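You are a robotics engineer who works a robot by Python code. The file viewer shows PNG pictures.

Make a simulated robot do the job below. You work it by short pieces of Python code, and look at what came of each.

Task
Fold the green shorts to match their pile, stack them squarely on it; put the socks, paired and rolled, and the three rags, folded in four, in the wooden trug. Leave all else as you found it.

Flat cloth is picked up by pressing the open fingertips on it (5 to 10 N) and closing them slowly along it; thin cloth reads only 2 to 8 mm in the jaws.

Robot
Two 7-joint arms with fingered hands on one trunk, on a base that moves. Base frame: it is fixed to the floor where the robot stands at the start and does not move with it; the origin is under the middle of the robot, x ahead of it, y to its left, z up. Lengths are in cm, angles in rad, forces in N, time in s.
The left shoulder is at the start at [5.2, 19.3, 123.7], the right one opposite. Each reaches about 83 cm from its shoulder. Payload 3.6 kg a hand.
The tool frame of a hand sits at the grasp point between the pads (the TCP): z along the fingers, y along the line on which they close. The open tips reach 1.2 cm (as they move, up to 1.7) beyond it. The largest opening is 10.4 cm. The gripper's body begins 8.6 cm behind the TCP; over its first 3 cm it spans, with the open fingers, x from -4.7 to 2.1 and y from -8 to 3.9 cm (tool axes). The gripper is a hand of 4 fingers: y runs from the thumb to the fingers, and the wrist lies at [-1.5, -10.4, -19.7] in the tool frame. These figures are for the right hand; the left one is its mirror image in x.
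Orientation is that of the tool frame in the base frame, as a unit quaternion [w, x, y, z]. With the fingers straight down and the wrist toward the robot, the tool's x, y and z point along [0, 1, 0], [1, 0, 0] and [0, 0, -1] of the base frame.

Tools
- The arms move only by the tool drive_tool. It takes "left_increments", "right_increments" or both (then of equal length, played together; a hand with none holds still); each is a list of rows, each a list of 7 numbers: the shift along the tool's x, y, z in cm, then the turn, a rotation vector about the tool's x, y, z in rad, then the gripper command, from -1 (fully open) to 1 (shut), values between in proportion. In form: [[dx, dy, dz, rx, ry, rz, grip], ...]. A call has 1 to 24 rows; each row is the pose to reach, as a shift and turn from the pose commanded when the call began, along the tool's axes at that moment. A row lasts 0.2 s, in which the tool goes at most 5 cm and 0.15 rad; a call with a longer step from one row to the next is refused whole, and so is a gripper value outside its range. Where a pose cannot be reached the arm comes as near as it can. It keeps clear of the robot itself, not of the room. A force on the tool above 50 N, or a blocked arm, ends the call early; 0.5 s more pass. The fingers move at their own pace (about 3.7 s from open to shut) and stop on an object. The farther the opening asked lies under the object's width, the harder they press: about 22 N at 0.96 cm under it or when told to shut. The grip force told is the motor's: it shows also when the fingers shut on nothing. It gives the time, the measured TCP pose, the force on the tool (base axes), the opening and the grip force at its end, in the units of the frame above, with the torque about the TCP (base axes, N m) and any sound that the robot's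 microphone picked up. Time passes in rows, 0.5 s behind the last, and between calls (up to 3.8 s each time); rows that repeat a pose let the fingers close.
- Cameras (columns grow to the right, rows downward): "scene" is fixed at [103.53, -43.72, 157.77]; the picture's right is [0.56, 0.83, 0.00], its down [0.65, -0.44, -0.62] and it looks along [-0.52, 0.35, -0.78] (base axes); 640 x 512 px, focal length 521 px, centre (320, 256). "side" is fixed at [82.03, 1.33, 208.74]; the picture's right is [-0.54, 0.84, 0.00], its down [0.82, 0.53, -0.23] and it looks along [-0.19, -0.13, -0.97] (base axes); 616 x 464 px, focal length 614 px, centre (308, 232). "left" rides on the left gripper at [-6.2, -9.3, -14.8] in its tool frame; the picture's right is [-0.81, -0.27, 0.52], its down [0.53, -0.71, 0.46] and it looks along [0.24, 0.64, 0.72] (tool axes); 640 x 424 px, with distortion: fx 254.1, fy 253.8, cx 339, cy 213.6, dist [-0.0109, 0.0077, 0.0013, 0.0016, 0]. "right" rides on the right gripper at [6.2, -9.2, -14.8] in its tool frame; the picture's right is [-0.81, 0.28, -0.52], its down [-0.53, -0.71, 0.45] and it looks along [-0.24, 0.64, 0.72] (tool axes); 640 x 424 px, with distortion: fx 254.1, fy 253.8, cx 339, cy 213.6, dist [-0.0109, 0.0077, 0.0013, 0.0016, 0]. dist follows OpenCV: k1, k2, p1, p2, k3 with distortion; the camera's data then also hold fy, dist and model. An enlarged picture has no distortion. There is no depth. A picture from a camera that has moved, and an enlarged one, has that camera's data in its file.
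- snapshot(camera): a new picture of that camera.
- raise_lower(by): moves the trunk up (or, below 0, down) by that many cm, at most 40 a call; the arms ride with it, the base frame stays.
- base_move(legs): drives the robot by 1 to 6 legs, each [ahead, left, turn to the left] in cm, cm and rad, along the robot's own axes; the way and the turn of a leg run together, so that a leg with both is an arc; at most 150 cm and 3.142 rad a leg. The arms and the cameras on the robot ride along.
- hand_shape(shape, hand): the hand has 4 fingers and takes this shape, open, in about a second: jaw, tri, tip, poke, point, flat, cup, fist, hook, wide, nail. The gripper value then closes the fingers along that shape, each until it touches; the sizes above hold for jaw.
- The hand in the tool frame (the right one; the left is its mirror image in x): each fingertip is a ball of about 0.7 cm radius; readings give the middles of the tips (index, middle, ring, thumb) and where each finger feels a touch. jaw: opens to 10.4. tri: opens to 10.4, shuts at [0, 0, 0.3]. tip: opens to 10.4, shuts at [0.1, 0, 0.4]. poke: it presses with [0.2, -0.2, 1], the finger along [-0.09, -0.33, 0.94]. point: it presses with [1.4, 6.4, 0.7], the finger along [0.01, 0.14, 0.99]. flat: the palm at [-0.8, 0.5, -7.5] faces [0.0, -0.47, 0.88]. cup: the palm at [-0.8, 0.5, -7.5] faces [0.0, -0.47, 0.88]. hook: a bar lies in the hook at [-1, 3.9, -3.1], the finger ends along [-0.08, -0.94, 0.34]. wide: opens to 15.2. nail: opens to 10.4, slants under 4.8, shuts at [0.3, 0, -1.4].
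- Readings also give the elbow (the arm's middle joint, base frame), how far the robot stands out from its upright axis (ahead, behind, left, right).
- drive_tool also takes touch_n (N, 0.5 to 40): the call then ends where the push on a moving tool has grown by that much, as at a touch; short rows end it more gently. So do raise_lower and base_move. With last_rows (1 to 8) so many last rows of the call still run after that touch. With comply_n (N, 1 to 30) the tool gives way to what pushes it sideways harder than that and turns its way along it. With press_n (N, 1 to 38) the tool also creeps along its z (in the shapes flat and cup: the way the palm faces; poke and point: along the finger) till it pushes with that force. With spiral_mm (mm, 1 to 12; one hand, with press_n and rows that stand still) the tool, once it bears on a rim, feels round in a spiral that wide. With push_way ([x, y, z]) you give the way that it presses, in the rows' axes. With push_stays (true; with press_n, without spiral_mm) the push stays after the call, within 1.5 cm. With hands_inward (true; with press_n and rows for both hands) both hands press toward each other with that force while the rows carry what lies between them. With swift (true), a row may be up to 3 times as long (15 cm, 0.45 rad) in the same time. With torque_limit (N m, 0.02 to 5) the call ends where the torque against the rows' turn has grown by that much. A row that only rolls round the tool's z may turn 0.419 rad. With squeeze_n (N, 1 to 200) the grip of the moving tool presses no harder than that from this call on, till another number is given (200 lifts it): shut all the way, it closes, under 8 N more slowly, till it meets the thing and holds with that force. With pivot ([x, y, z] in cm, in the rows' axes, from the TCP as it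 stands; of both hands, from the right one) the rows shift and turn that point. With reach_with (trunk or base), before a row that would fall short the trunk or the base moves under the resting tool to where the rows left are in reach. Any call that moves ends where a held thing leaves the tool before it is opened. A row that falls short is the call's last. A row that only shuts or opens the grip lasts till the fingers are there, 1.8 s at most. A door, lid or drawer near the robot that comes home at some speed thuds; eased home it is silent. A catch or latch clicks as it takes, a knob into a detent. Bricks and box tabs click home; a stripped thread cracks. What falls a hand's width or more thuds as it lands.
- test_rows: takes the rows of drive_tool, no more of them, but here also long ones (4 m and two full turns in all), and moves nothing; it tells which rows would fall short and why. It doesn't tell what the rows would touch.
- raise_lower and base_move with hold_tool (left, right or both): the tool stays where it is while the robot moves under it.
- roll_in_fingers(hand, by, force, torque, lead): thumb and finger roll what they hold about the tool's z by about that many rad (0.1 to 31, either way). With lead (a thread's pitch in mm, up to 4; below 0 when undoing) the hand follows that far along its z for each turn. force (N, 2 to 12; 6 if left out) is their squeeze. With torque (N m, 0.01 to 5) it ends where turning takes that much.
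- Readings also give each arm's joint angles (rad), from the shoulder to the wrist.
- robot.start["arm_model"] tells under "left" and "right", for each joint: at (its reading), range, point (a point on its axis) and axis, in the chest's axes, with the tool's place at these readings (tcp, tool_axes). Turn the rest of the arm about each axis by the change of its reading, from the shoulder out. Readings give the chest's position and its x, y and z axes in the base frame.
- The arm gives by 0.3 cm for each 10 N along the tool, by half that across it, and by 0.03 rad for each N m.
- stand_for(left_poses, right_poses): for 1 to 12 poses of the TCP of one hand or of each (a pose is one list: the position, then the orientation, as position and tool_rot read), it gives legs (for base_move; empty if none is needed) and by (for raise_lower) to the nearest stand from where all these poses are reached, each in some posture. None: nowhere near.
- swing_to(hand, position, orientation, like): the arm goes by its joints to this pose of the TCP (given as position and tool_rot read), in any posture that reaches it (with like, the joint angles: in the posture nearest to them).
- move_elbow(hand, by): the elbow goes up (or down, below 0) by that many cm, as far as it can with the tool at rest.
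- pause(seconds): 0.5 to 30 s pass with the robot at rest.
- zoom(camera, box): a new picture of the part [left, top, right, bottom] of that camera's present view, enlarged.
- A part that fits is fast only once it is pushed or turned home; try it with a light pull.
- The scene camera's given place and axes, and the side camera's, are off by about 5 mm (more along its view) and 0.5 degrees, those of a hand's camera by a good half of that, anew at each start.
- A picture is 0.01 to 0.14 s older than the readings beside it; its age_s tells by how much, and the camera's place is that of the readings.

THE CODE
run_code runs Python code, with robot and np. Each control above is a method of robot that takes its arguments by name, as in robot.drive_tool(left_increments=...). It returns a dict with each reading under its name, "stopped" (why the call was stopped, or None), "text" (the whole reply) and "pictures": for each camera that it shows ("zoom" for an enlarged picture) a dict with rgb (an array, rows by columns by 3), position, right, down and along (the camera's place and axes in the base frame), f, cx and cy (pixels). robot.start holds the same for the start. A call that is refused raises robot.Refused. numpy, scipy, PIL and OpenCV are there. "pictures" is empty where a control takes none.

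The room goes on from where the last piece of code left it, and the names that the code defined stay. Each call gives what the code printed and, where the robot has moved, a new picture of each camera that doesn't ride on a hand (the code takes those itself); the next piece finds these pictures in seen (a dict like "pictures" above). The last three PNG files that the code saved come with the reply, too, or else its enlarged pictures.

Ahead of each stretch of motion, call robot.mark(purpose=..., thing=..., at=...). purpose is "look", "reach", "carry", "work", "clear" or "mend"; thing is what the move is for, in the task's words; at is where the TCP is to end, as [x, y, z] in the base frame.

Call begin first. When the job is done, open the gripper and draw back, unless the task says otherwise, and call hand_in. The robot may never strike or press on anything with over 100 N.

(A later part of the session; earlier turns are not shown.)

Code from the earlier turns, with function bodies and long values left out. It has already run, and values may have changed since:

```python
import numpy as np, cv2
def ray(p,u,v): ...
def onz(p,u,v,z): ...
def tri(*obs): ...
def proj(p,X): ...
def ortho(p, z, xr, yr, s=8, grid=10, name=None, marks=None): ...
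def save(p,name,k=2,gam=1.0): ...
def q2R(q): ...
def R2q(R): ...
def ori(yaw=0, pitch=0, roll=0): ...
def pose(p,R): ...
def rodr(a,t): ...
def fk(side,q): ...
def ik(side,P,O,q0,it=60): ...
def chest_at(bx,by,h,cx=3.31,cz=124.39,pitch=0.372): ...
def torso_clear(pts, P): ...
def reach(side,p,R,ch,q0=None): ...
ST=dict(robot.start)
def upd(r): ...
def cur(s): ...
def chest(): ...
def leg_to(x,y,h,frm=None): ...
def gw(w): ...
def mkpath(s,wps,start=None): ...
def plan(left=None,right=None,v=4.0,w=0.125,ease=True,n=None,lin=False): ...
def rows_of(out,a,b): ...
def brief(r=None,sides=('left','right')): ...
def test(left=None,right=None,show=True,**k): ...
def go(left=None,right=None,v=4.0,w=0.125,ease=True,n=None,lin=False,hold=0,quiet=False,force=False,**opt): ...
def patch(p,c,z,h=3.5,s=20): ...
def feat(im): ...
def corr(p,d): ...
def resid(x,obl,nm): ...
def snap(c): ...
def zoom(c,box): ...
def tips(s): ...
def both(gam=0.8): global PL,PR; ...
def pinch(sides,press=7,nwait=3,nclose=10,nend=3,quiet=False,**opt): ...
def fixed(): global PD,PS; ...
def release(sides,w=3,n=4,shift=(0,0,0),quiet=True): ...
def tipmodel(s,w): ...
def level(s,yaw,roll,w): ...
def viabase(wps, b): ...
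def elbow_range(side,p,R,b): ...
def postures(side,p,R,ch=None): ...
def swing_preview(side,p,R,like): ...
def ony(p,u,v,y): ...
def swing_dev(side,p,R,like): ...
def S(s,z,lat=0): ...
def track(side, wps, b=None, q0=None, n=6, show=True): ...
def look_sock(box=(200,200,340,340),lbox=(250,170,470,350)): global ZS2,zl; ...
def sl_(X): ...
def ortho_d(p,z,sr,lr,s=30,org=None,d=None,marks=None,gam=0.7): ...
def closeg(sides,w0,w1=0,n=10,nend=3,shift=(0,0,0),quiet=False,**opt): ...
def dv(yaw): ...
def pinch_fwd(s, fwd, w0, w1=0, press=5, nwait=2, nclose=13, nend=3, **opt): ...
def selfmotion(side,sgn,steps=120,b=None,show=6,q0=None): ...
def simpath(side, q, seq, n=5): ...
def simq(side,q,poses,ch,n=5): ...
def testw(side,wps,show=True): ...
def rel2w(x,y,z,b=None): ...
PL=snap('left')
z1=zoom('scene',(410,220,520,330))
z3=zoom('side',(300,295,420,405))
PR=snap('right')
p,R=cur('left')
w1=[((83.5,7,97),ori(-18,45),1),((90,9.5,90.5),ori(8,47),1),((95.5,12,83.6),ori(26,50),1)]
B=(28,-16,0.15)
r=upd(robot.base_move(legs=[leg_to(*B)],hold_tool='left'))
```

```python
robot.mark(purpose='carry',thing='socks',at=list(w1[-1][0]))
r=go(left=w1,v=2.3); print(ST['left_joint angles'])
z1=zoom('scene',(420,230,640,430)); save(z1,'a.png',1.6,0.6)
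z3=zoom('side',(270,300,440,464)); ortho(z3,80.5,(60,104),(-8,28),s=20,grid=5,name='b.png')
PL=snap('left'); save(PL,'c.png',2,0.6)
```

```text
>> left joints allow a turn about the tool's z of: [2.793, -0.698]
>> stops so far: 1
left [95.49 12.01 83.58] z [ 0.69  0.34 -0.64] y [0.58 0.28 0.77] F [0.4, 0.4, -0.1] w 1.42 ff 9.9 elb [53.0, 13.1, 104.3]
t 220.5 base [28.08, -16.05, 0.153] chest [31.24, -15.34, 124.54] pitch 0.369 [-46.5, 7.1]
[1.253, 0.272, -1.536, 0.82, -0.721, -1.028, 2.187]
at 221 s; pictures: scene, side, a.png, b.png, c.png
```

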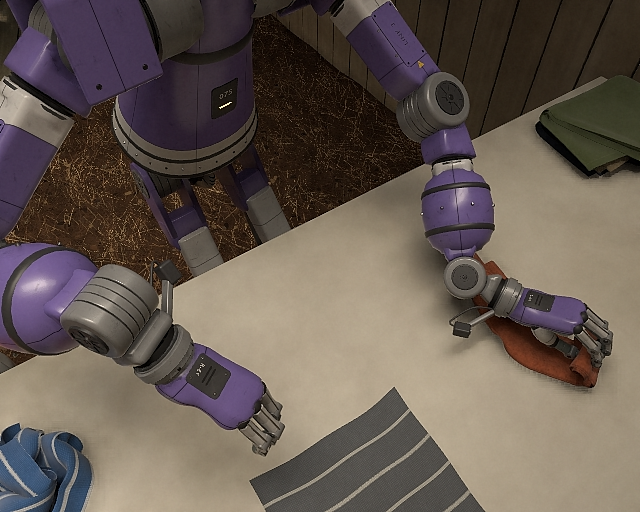

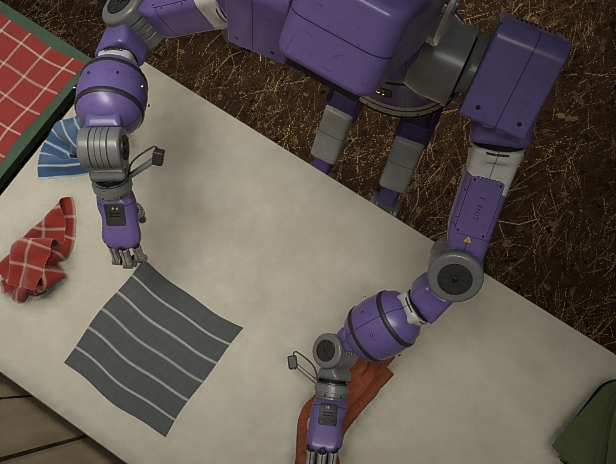

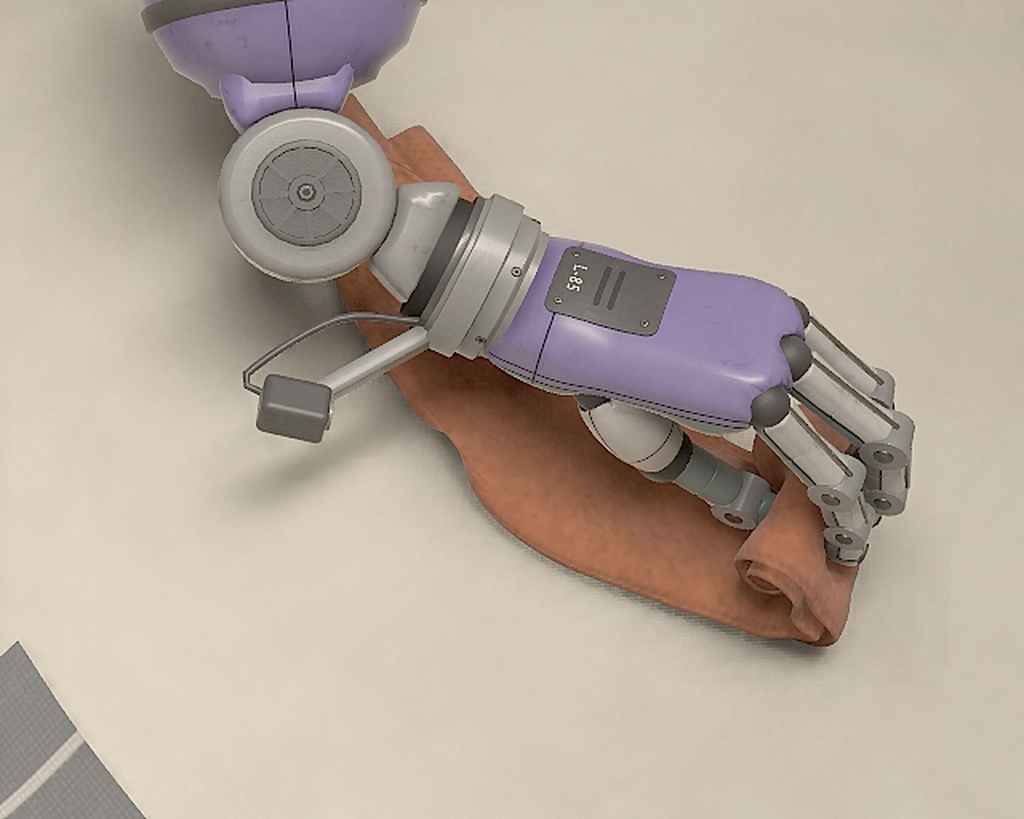

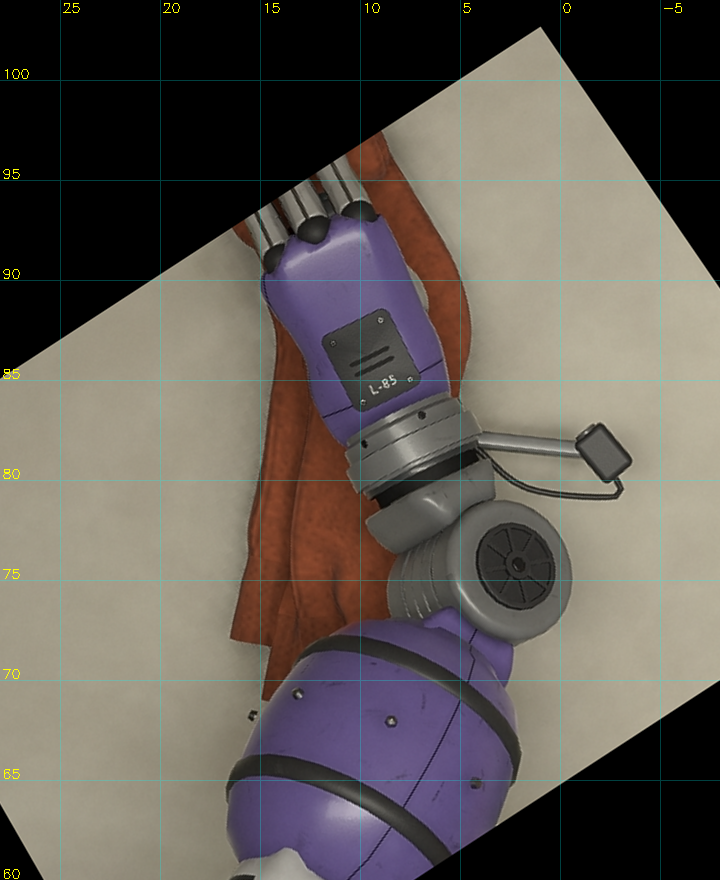

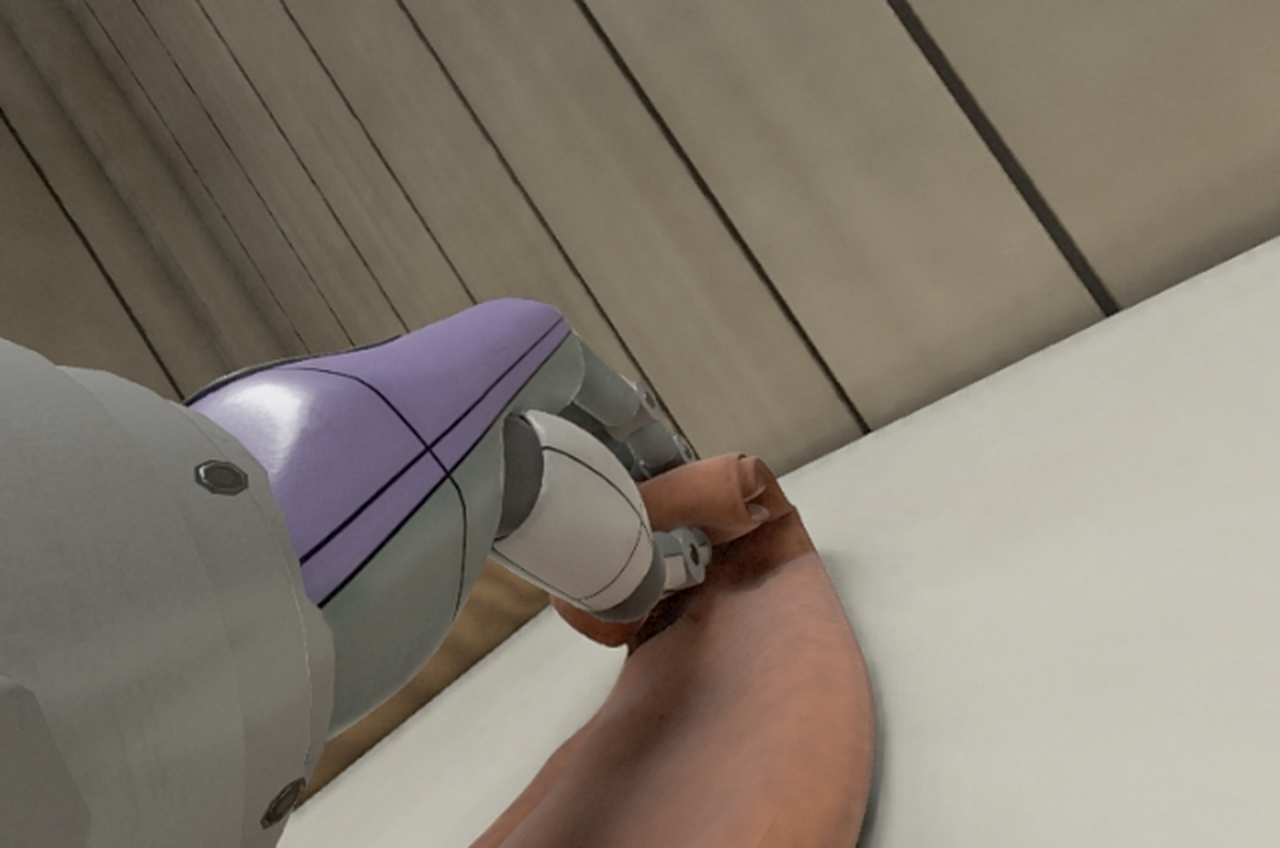

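```python
p,R=cur('left'); Y=26; d=dv(Y)
w3=[(p-0.6*d+[0,0,-0.9],ori(Y,52),1),(p-0.8*d+[0,0,-0.2],ori(Y,52),gw(2.4)),(p-3.5*d+[0,0,0.5],ori(Y,50),gw(3.8)),(p-6*d+[0,0,2.2],ori(Y,43),gw(5.5)),(p-6*d+[0,0,6],ori(Y,30),gw(7))]
robot.mark(purpose='clear',thing='socks',at=w3[-1][0].tolist())
r=go(left=w3,n=15); print(ST['left_joint angles'])
z1=zoom('scene',(530,300,640,410)); save(z1,'a.png',1.6,0.6)
z3=zoom('side',(270,300,440,464)); ortho(z3,80.5,(60,104),(-8,28),s=20,grid=5,name='b.png')
zl=zoom('left',(280,170,560,400)); save(zl,'c.png',1.8,0.6)
```

```text
>> left joints allow a turn about the tool's z of: [1.571, -1.92]
>> stops so far: 1
left [90.08  9.4  89.62] z [ 0.45  0.22 -0.86] y [0.78 0.38 0.5 ] F [-0.2, 0.5, 0.4] w 7.04 ff 0.1 elb [51.3, 21.1, 108.1]
t 223.9 base [28.08, -16.05, 0.153] chest [31.28, -15.32, 124.45] pitch 0.371 [-46.5, 7.1]
[1.333, 0.546, -1.4, 1.51, -0.147, -1.222, 1.627]
at 224 s; pictures: scene, side, a.png, b.png, c.png
```

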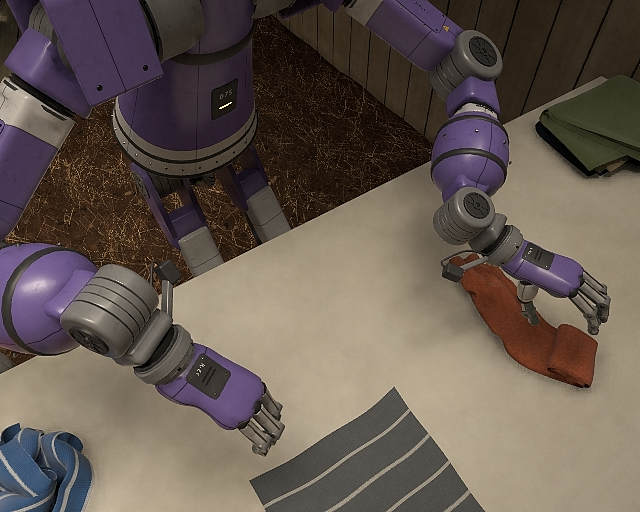

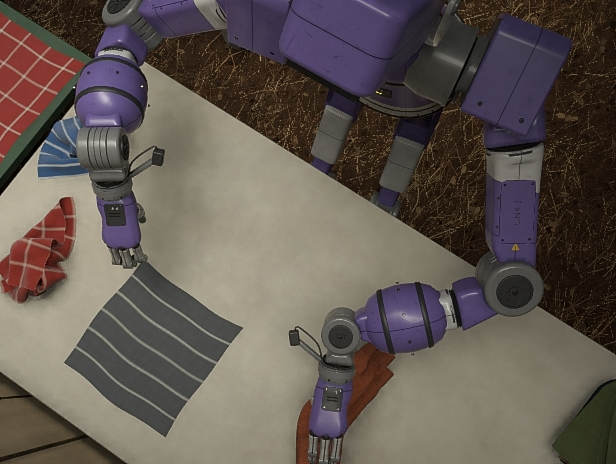

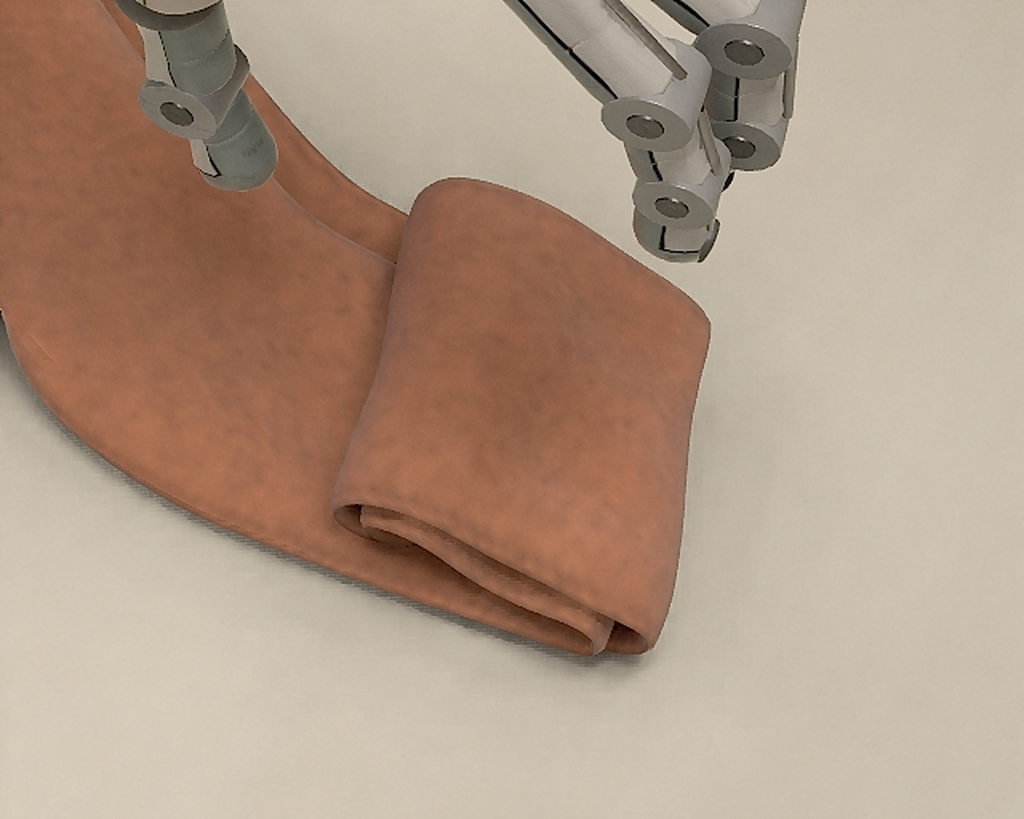

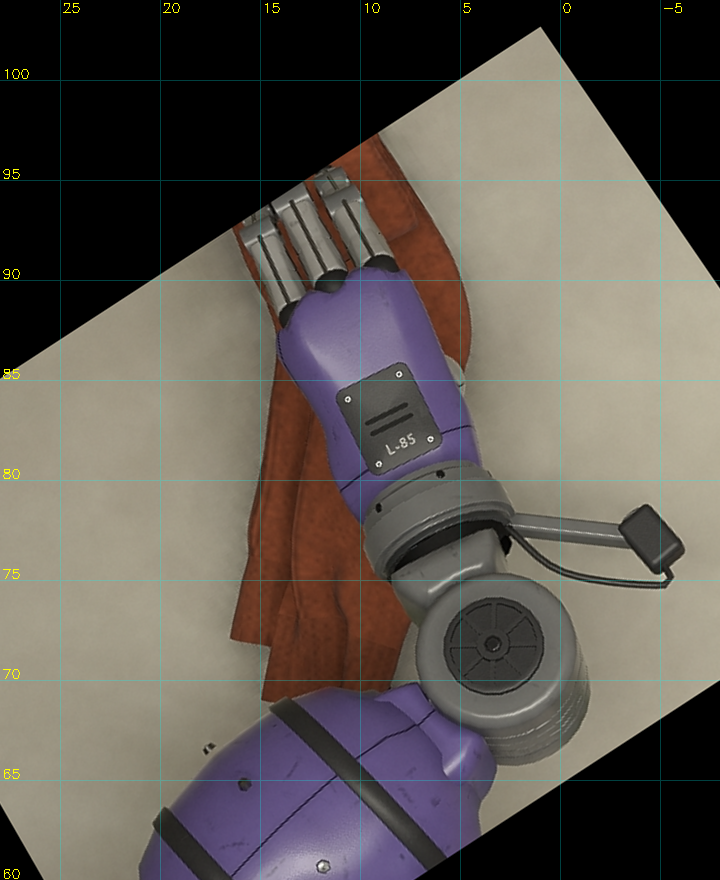

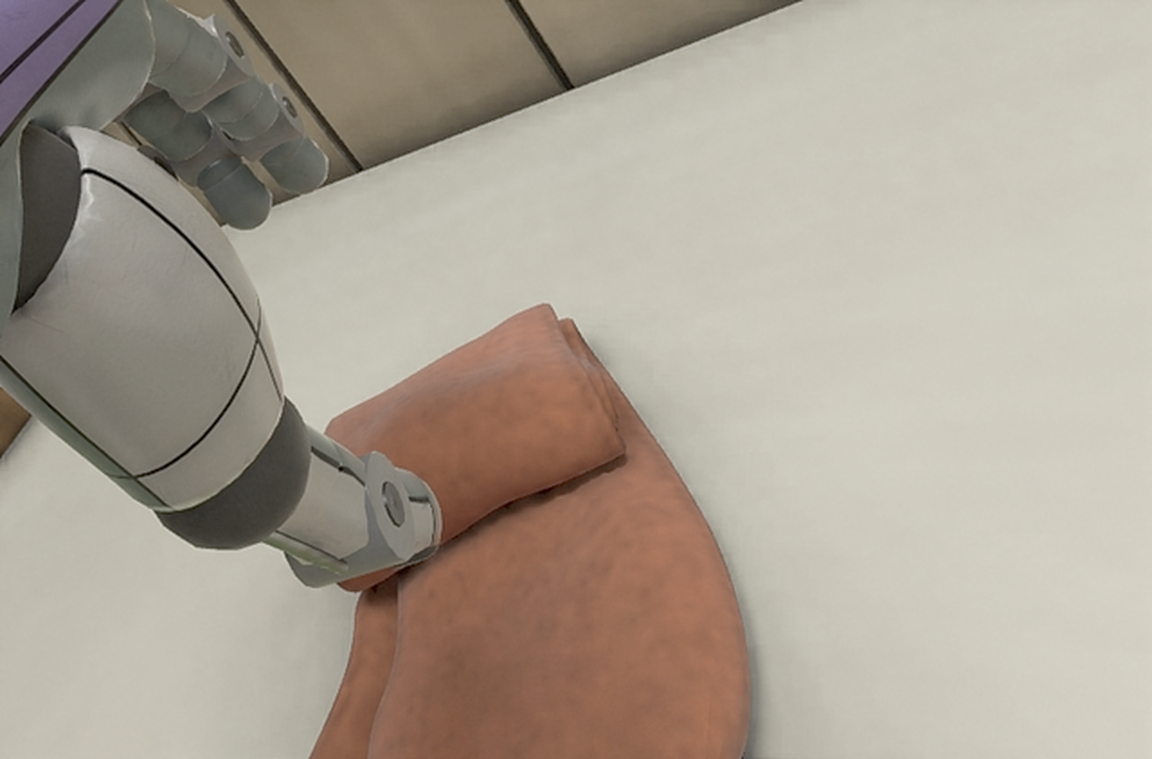

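```python
print('near-right',tri((z1,337/1.6,512/1.6),(zl,624/1.8,455/1.8)))
print('far-right top',tri((z1,645/1.6,625/1.6),(zl,548/1.8,305/1.8)))
for z in (80.3,81.2,82): print(z,[onz(z1,u/1.6,v/1.6,z).round(1)[:2].tolist() for u,v in [(337,512),(655,640),(710,325),(420,195),(395,265),(680,500),(378,380)]])
ortho(z1,81.3,(82,104),(0,22),s=40,grid=2,name='a.png'); ortho(zl,81.3,(82,104),(0,22),s=40,grid=2,name='b.png')
print(ST['left_fingertips'])
```

```text
near-right (array([92.81,  7.23, 80.94]), [0.15, 0.15])
far-right top (array([98.26, 10.07, 81.6 ]), [0.17, 0.17])
80.3 [[92.7, 7.8], [98.5, 11.1], [94.3, 18.3], [88.4, 15.6], [89.3, 13.7], [96.7, 14.2], [91.1, 11.1]]
81.2 [[92.8, 7.2], [98.5, 10.5], [94.4, 17.6], [88.6, 14.9], [89.5, 13.0], [96.8, 13.5], [91.2, 10.4]]
82 [[93.0, 6.7], [98.6, 9.9], [94.5, 17.0], [88.8, 14.3], [89.6, 12.4], [96.8, 12.9], [91.3, 9.9]]
[[-0.57, 4.14, 0.43], [1.17, 4.22, 0.35], [2.81, 4.2, 0.06], [0.03, -4.28, 0.24]]
at 224 s; pictures: a.png, b.png
```

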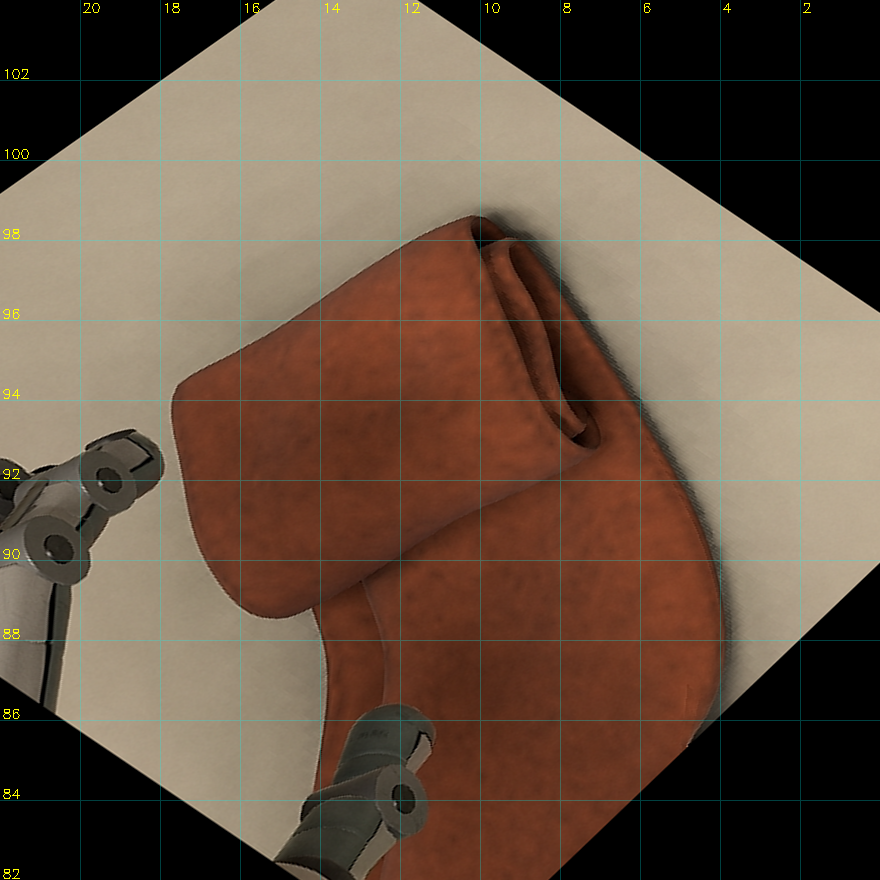

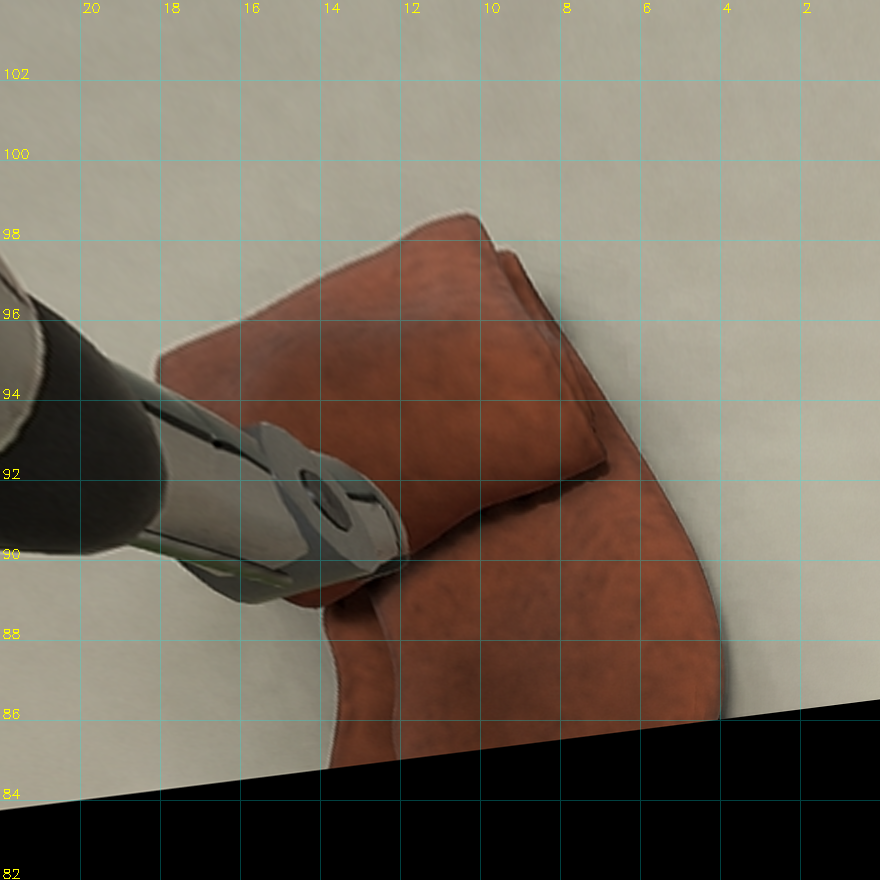

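```python
def bythumb(T,yaw,pitch,w,side='left',roll=0):
    R=ori(yaw,pitch,roll); return (np.array(T,float)-R.apply(tipmodel(side,w)[3]),R,gw(w))
def showtips(wps,side='left'):
    for w in wps:
        ww=(1-w[2])*5.2; t=w[0]+w[1].apply(tipmodel(side,ww)); print('tcp',w[0].round(1),'mid',t[1].round(1),'thumb',t[3].round(1))
Y=28; d=dv(Y); lat=dv(Y+90)
T0=np.array([90.6,11.0,81.35])-0.95*d-1.1*lat
wa=[bythumb(T0+[0,0,2.8]+0.2*d,Y,8,7.3),bythumb(T0,Y,-2.0,7.3)]
wb=[bythumb(T0,Y,-1.5,5.2),bythumb(T0,Y-1,16,4.4),bythumb(T0+[0,0,0.05],Y-3,36,3.6),bythumb(T0-0.5*d+[0,0,0.25],Y-6,49,3.3)]
showtips(wa+wb); track('left',wa+wb); testw('left',wa+wb)
robot.mark(purpose='reach',thing='socks',at=wa[-1][0].tolist())
r=go(left=wa,v=2.5); print(tips('left'))
robot.mark(purpose='work',thing='socks',at=wb[-1][0].tolist())
r=go(left=wb[:1],n=5,ease=False,quiet=True,squeeze_n=4)
r=go(left=wb[1:],n=10); print(tips('left'),ST['left_joint angles'])
z1=zoom('scene',(520,290,640,410)); save(z1,'a.png',1.6,0.6)
zl=zoom('left',(280,170,560,400)); save(zl,'c.png',1.8,0.6)
```

```text
tcp [94.3 11.7 85. ] mid [97.6 14.8 85.2] thumb [90.5  9.7 84.1]
tcp [94.2 11.7 81.4] mid [97.5 14.7 80.8] thumb [90.3  9.6 81.4]
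tcp [93.2 11.2 81.5] mid [95.7 13.7 81. ] thumb [90.3  9.6 81.4]
tcp [92.7 10.8 82.4] mid [94.9 13.2 82.8] thumb [90.3  9.6 81.4]
tcp [92.  10.4 83.1] mid [93.6 12.4 84.3] thumb [90.3  9.6 81.4]
tcp [91.1  9.9 83.6] mid [92.4 11.6 85.1] thumb [89.8  9.3 81.6]
[94. 12. 85.] err 0.0 [ 1.46  0.36 -1.33  0.97  0.41 -0.97  1.25] elb [ 56.  16. 110.] marg 0.77
[94. 12. 81.] err 0.0 [ 1.48  0.21 -1.29  0.59  0.66 -0.87  0.96] elb [ 58.  12. 111.] marg 0.56
[93. 11. 81.] err 0.0 [ 1.46  0.27 -1.3   0.73  0.61 -0.92  1.04] elb [ 57.  14. 110.] marg 0.67
[93. 11. 82.] err 0.0 [ 1.36  0.4  -1.39  1.09  0.14 -0.97  1.48] elb [ 54.  17. 108.] marg 0.81
[92. 10. 83.] err 0.0 [ 1.25  0.43 -1.45  1.2  -0.41 -1.05  1.85] elb [ 51.  18. 105.] marg 0.83
[91. 10. 84.] err 0.0 [ 1.18  0.43 -1.51  1.16 -0.74 -1.12  2.08] elb [ 50.  17. 104.] marg 0.83
every row is in reach
>> left joints allow a turn about the tool's z of: [0.524, -0.175]
>> stops so far: 1
left [94.2  11.57 81.39] z [-0.04 -0.02 -1.  ] y [ 0.88  0.47 -0.04] F [0.1, 0.2, 1.7] w 7.36 ff 0.0 elb [57.7, 11.4, 110.6]
t 225.6 base [28.08, -16.05, 0.153] chest [31.26, -15.33, 124.5] pitch 0.37 [-46.5, 7.1]
[[98.29 13.13 80.75]
 [97.47 14.58 80.86]
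 [96.76 16.12 81.23]
 [90.35  9.45 81.24]]
>> left joints allow a turn about the tool's z of: [5.76, -2.618]
>> stops so far: 1
left [91.08  9.78 83.52] z [ 0.7   0.28 -0.66] y [0.61 0.25 0.75] F [0.6, 0.7, 0.3] w 3.22 ff 0.0 elb [50.1, 17.4, 103.6]
t 229.7 base [28.08, -16.05, 0.153] chest [31.27, -15.32, 124.49] pitch 0.37 [-46.5, 7.1]
[[93.01  9.9  85.01]
 [92.3  11.41 85.03]
 [91.53 12.93 85.23]
 [89.79  9.29 81.55]] [1.185, 0.428, -1.515, 1.166, -0.74, -1.115, 2.086]
at 230 s; pictures: scene, side, a.png, c.png
```

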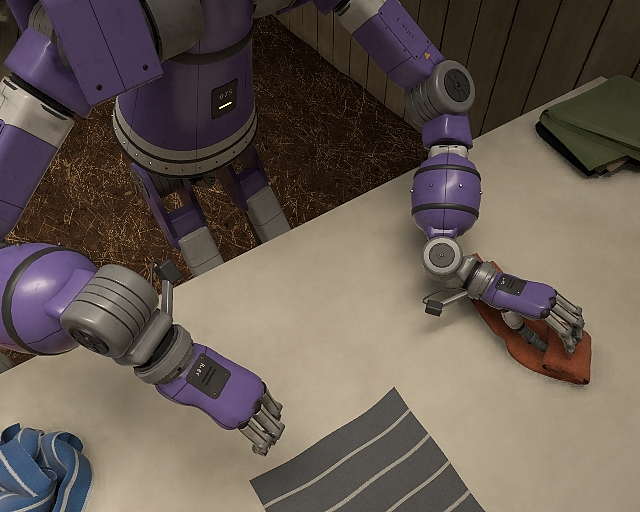

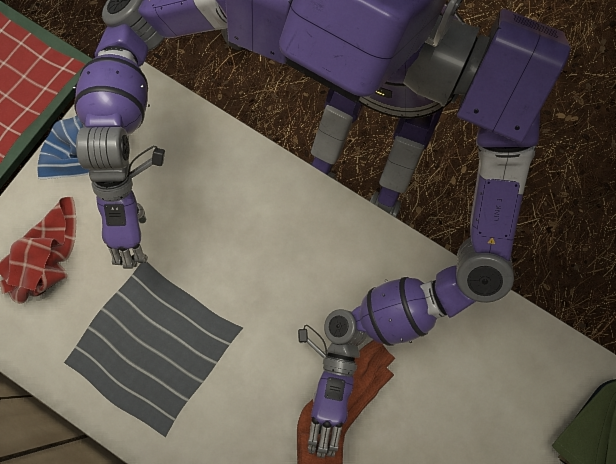

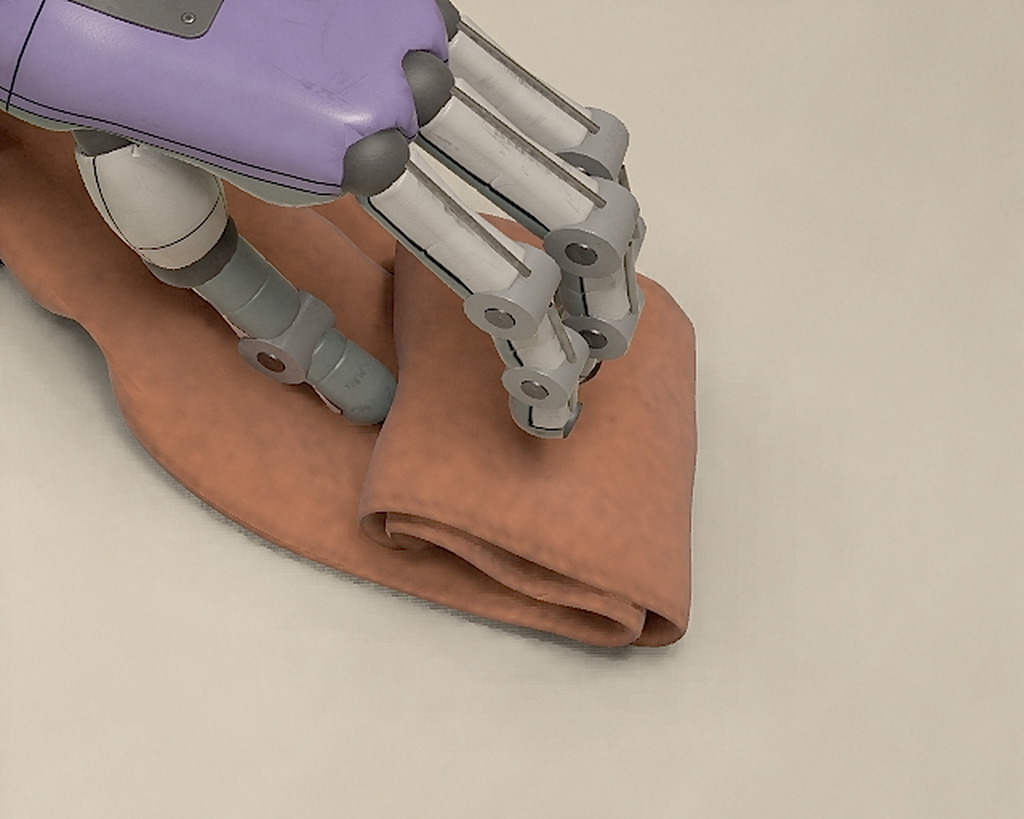

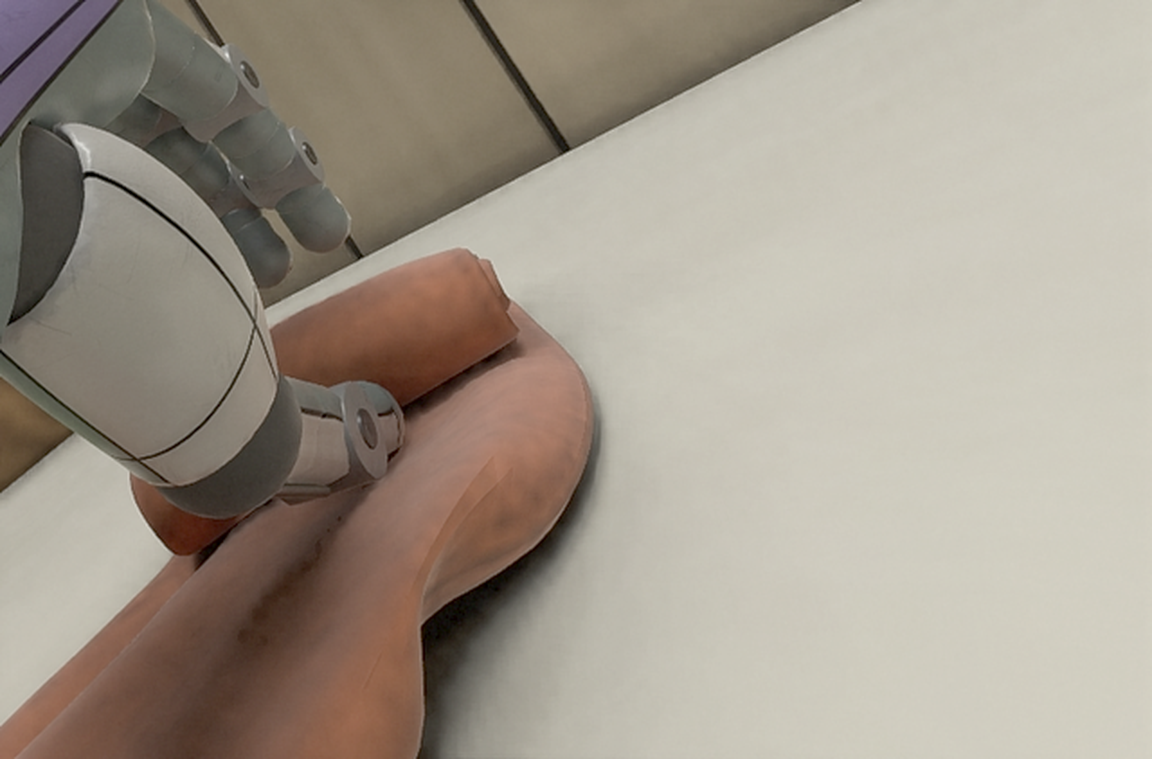

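```python
for z in (80.8,81.3,82): print(z,[onz(z1,u/1.6,v/1.6,z).round(1)[:2].tolist() for u,v in [(360,525),(690,630),(694,330),(395,300),(395,400),(695,480)]])
print('top',tri((z1,520/1.6,560/1.6),(zl,470/1.8,252/1.8)))
ortho(z1,81.3,(82,104),(0,22),s=40,grid=2,name='a.png');
```

```text
80.8 [[92.1, 7.1], [98.2, 11.3], [93.1, 17.9], [88.5, 12.5], [90.4, 10.3], [95.8, 14.6]]
81.3 [[92.2, 6.8], [98.2, 11.0], [93.2, 17.5], [88.6, 12.1], [90.4, 10.0], [95.8, 14.2]]
82 [[92.3, 6.3], [98.3, 10.5], [93.3, 16.9], [88.7, 11.6], [90.6, 9.5], [95.9, 13.7]]
top (array([95.04,  8.28, 82.37]), [0.11, 0.11])
at 230 s; pictures: a.png
```

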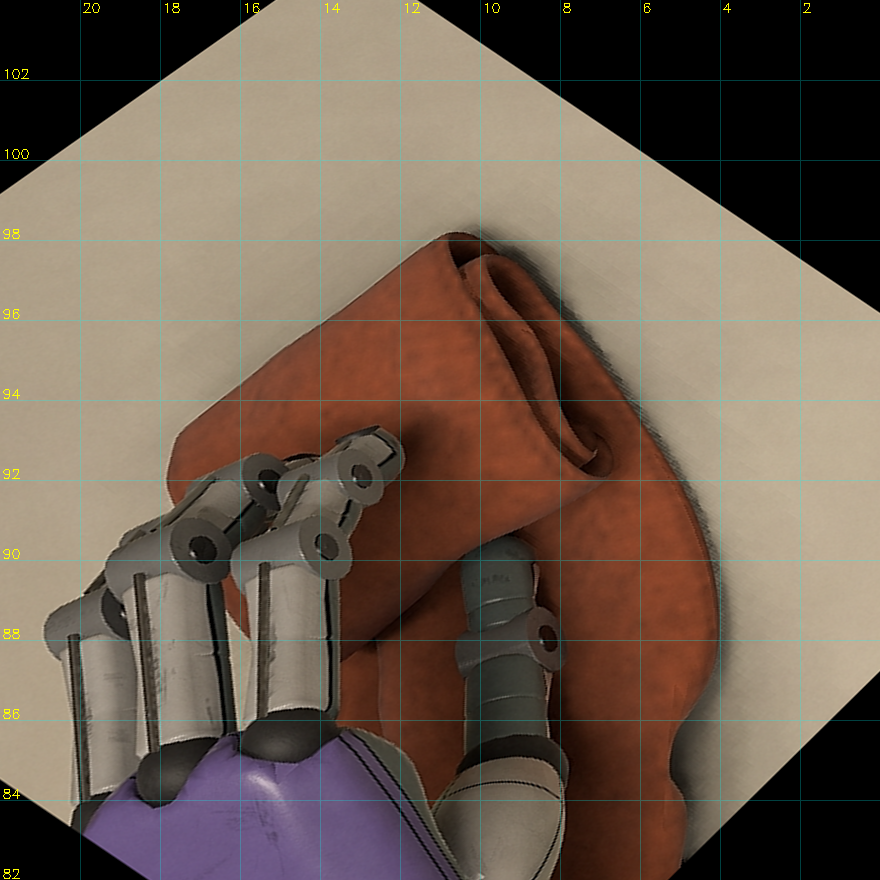

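```python
Y=26; d=dv(Y); lat=dv(Y+90); C0=np.array([92.8,12.2,0])-0.7*lat
def TP(s,z): return C0+s*d+[0,0,z]
wa=[bythumb(TP(-4.6,83.0),Y-2,28,6.0),bythumb(TP(-4.5,82.9),Y,10,7.8),bythumb(TP(-4.4,81.5),Y,-2.6,7.8)]
wb=[bythumb(TP(-2.6,81.5),Y,-4,5.0),bythumb(TP(-0.6,81.45),Y,-6.5,2.6),bythumb(TP(0.9,81.35),Y,-9,0.6)]
showtips(wa+wb); testw('left',wa+wb)
robot.mark(purpose='reach',thing='socks',at=wa[-1][0].tolist())
r=go(left=wa,v=2.5,n=11); print(tips('left'))
robot.mark(purpose='work',thing='socks',at=wb[-1][0].tolist())
r=go(left=wb,n=14,ease=False,lin=True,hold=2,squeeze_n=4); print(tips('left'),ST['left_joint angles'])
z1=zoom('scene',(520,290,640,410)); save(z1,'a.png',1.6,0.6)
zl=zoom('left',(280,170,560,400)); save(zl,'c.png',1.8,0.6)
```

```text
tcp [91.9 10.9 85. ] mid [94.6 13.3 86.4] thumb [89.   9.6 83. ]
tcp [93.1 11.6 83.9] mid [96.8 14.6 84.3] thumb [89.1  9.6 82.9]
tcp [93.3 11.7 81.5] mid [97.  14.7 80.9] thumb [89.2  9.6 81.5]
tcp [93.7 11.9 81.5] mid [96.1 14.3 80.9] thumb [90.8 10.4 81.5]
tcp [94.4 12.2 81.5] mid [95.7 14.1 80.8] thumb [92.6 11.3 81.4]
tcp [94.9 12.4 81.5] mid [95.3 13.9 80.9] thumb [93.9 12.  81.4]
left hand would fall short: row 6 (row 6: the arm is stretched; short by 0.7 cm and 0.052 rad; the last pose is in reach with the trunk moved by -15.0 cm; with reach_with the robot looks for a place from which the rows are in reach)
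>> left joints allow a turn about the tool's z of: [0.524, -0.349]
>> stops so far: 1
left [93.3  11.77 81.51] z [-0.04 -0.02 -1.  ] y [ 0.9   0.44 -0.04] F [0.1, 0.3, 0.7] w 7.76 ff 0.1 elb [56.9, 13.6, 110.5]
t 232.9 base [28.08, -16.05, 0.153] chest [31.25, -15.32, 124.53] pitch 0.369 [-46.5, 7.1]
[[97.72 13.26 80.93]
 [96.92 14.78 80.92]
 [96.29 16.39 81.28]
 [89.07  9.64 81.4 ]]
N 14 | left hand would fall short: row 10, 11, 12, 13, 14 (row 10: the arm is stretched; short by 0.3 cm and 0.017 rad; the last pose is in reach with the trunk moved by -15.0 cm; with reach_with the robot looks for a place from which the rows are in reach)
Traceback (most recent call last):
  File "code113", line 9, in <module>
    r=go(left=wb,n=14,ease=False,lin=True,hold=2,squeeze_n=4); print(tips('left'),ST['left_joint angles'])
  File "code11", line 22, in go
    if not force and not test(left,right,show=False,v=v,w=w,ease=ease,n=n,lin=lin): raise RuntimeError('path falls short; not run')
                                                                                    ^^^^^^^^^^^^^^^^^^^^^^^^^^^^^^^^^^^^^^^^^^^^^^^
RuntimeError: path falls short; not run
at 233 s; pictures: scene, side
```

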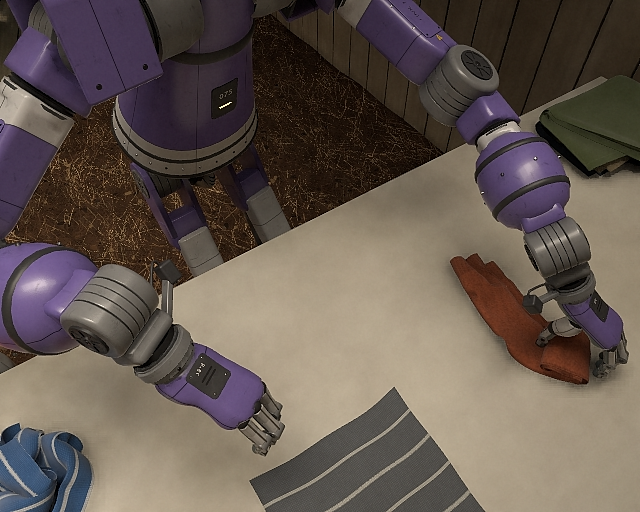

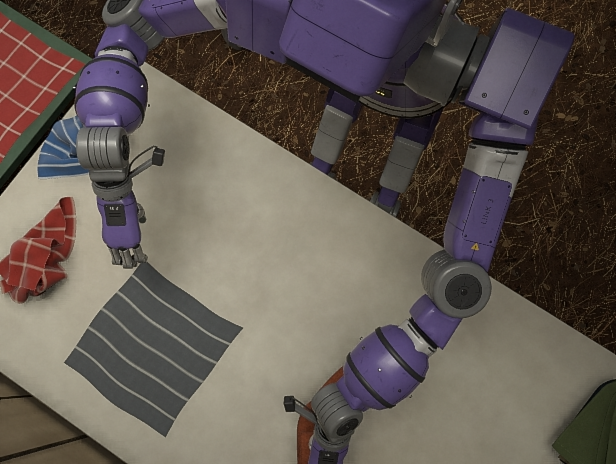

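```python
robot.mark(purpose='work',thing='socks',at=wb[-1][0].tolist())
r=upd(robot.base_move(legs=[leg_to(33.5,-15,0.153)],hold_tool='left')); brief(r); print(tips('left'))
r=go(left=wb,n=14,ease=False,lin=True,hold=2,squeeze_n=4); print(tips('left'),ST['left_joint angles'])
z1=zoom('scene',(520,290,640,410)); save(z1,'a.png',1.6,0.6)
zl=zoom('left',(280,170,560,400)); save(zl,'c.png',1.8,0.6)
```

```text
>> stops so far: 1
left [93.09 11.81 81.49] z [-0.04 -0.01 -1.  ] y [ 0.9   0.44 -0.04] F [-0.1, 0.3, 0.9] w 7.76 ff 0.0 elb [58.6, 20.6, 109.7]
right [ 83.19 -37.31  95.32] z [ 0.01 -0.   -1.  ] y [0.83 0.56 0.  ] F [0.2, 0.1, 0.0] w 5.89 ff 0.1 elb [50.9, -58.2, 107.7]
t 235.0 base [33.42, -14.96, 0.151] chest [36.51, -14.34, 124.54] pitch 0.369 [-46.5, 7.1]
[[97.5  13.31 80.92]
 [96.71 14.83 80.91]
 [96.07 16.43 81.27]
 [88.86  9.67 81.37]]
>> left_mean force: [-0.01, 0.38, 0.85]
>> right_mean force: [0.13, 0.04, 0.05]
>> left joints allow a turn about the tool's z of: [0.873, -0.524]
>> stops so far: 1
left [94.84 12.41 81.52] z [-0.14 -0.07 -0.99] y [ 0.89  0.43 -0.16] F [0.1, 0.4, 0.9] w 0.65 ff 1.1 elb [60.8, 17.7, 110.6]
t 238.6 base [33.43, -14.96, 0.151] chest [36.49, -14.35, 124.55] pitch 0.369 [-46.5, 7.1]
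[[95.97 12.25 80.86]
 [95.23 13.79 80.94]
 [94.02 15.04 81.44]
 [93.62 11.76 81.41]] [1.461, 0.374, -1.339, 0.888, 0.782, -1.018, 0.97]
at 239 s; pictures: scene, side, a.png, c.png
```

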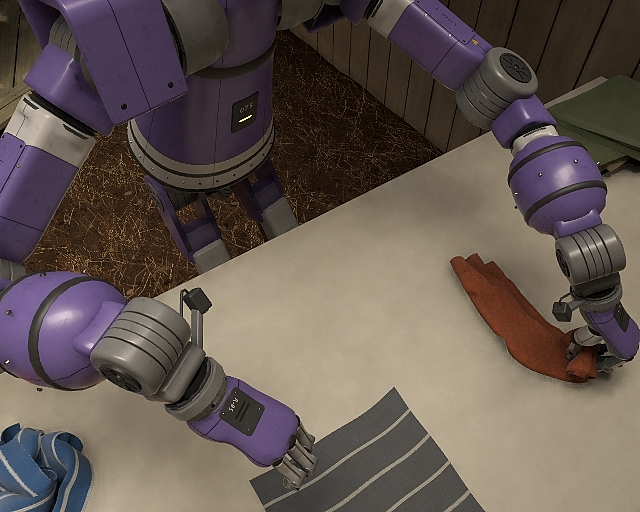

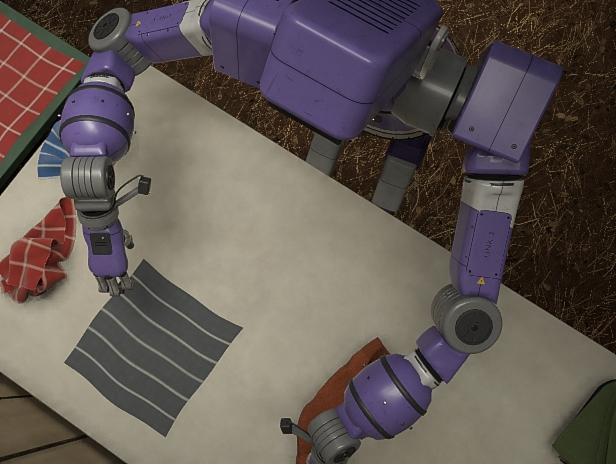

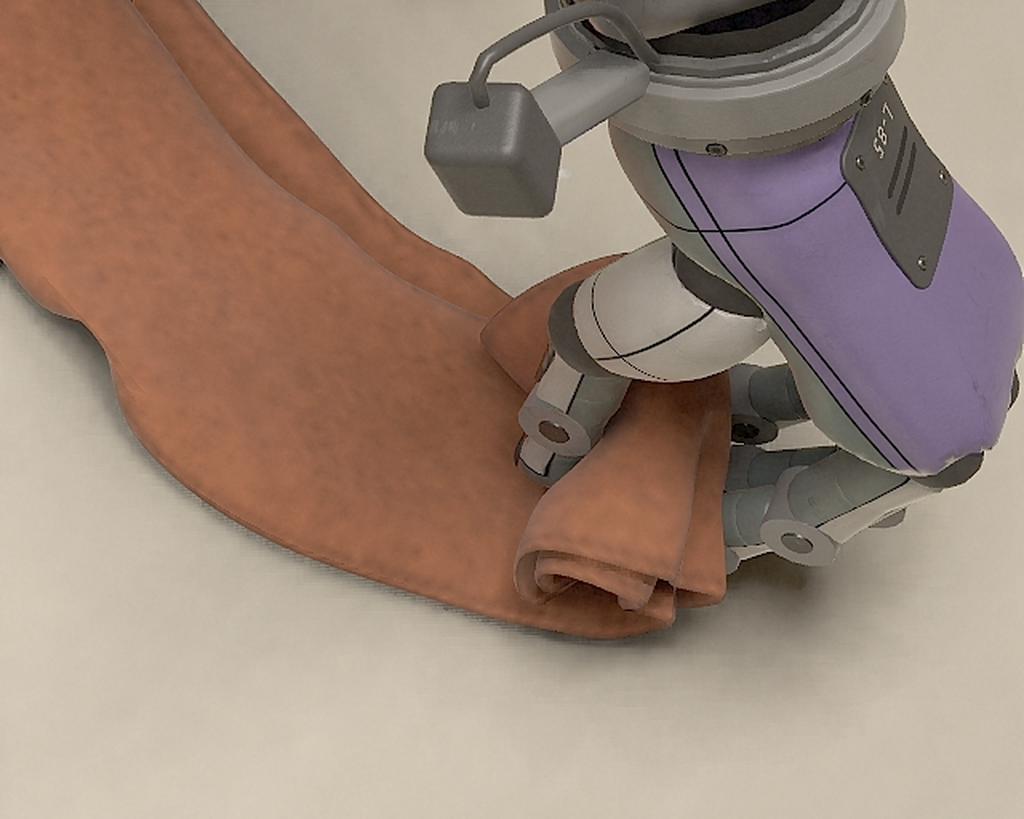

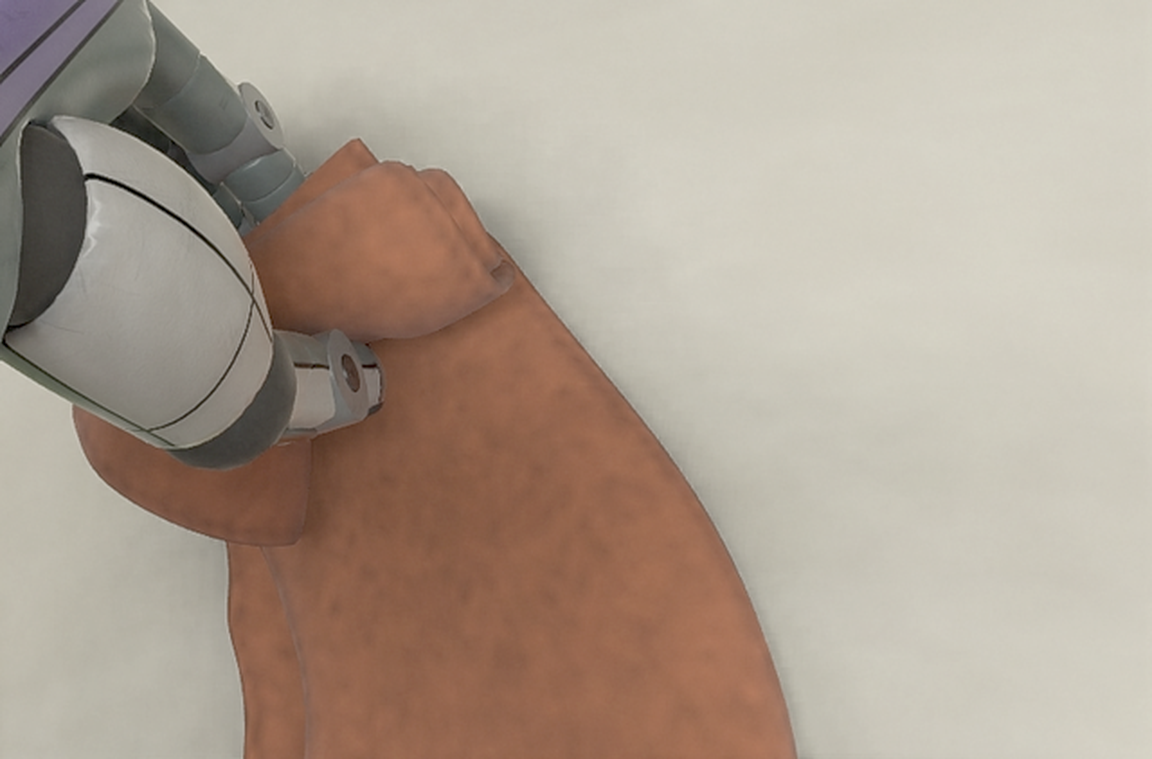

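```python
T=tips('left')[3]; T[2]=81.45
def bt(T,yaw,pitch,w,g=None):
    x=bythumb(T,yaw,pitch,w); return x if g is None else (x[0],x[1],g)
wb=[bt(T+[0,0,0.2],25,2,0.6,1),bt(T+[-0.1,0,0.4],21,28,0.6,1),bt(T+[-0.6,-0.1,0.25],15,53,0.6,1)]
T1=T+[-0.6,-0.1,0.15]; d=dv(15)
wc=[bt(T1,15,53,2.4),bt(T1-1.5*d+[0,0,0.05],15,52,4.0),bt(T1-4.5*d+[0,0,0.4],15,47,5.5),bt(T1-6*d+[0,0,3.2],15,33,6.5)]
showtips(wb+wc); testw('left',wb+wc)
robot.mark(purpose='work',thing='socks',at=wb[-1][0].tolist())
r=go(left=wb,v=2.5,quiet=True)
z0=zoom('scene',(520,290,640,410)); save(z0,'b.png',1.6,0.6)
robot.mark(purpose='clear',thing='socks',at=wc[-1][0].tolist())
r=go(left=wc,n=13); print(tips('left'),ST['left_joint angles'])
z1=zoom('scene',(520,290,640,410)); save(z1,'a.png',1.6,0.6)
zl=zoom('left',(280,170,560,400)); save(zl,'c.png',1.8,0.6)
```

```text
tcp [94.6 12.2 82. ] mid [94.8 13.5 81.6] thumb [93.9 11.9 81.7]
tcp [94.3 12.  82.6] mid [94.7 13.4 82.6] thumb [93.8 11.9 82. ]
tcp [93.4 11.8 82.7] mid [93.9 13.  83.1] thumb [93.2 11.7 81.9]
tcp [94.  11.9 83.3] mid [95.1 13.4 84.6] thumb [93.  11.7 81.6]
tcp [93.  11.7 84. ] mid [94.7 13.3 85.9] thumb [91.6 11.3 81.6]
tcp [90.8 11.1 84.7] mid [93.1 12.8 87. ] thumb [88.7 10.5 82. ]
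tcp [90.4 10.9 87.2] mid [93.5 13.  89. ] thumb [87.2 10.1 84.8]
every row is in reach
>> left joints allow a turn about the tool's z of: [5.76, -3.142]
>> stops so far: 1
left [90.31 11.   87.19] z [ 0.52  0.14 -0.84] y [0.81 0.22 0.54] F [0.4, 0.0, 0.2] w 6.52 ff 0.0 elb [51.5, 26.4, 107.5]
t 244.1 base [33.43, -14.96, 0.151] chest [36.52, -14.34, 124.48] pitch 0.37 [-46.5, 7.1]
[[93.85 11.36 89.04]
 [93.46 13.01 89.04]
 [92.92 14.58 89.29]
 [87.15 10.15 84.75]] [1.22, 0.735, -1.436, 1.7, -0.326, -1.063, 1.695]
at 244 s; pictures: scene, side, b.png, a.png, c.png
```

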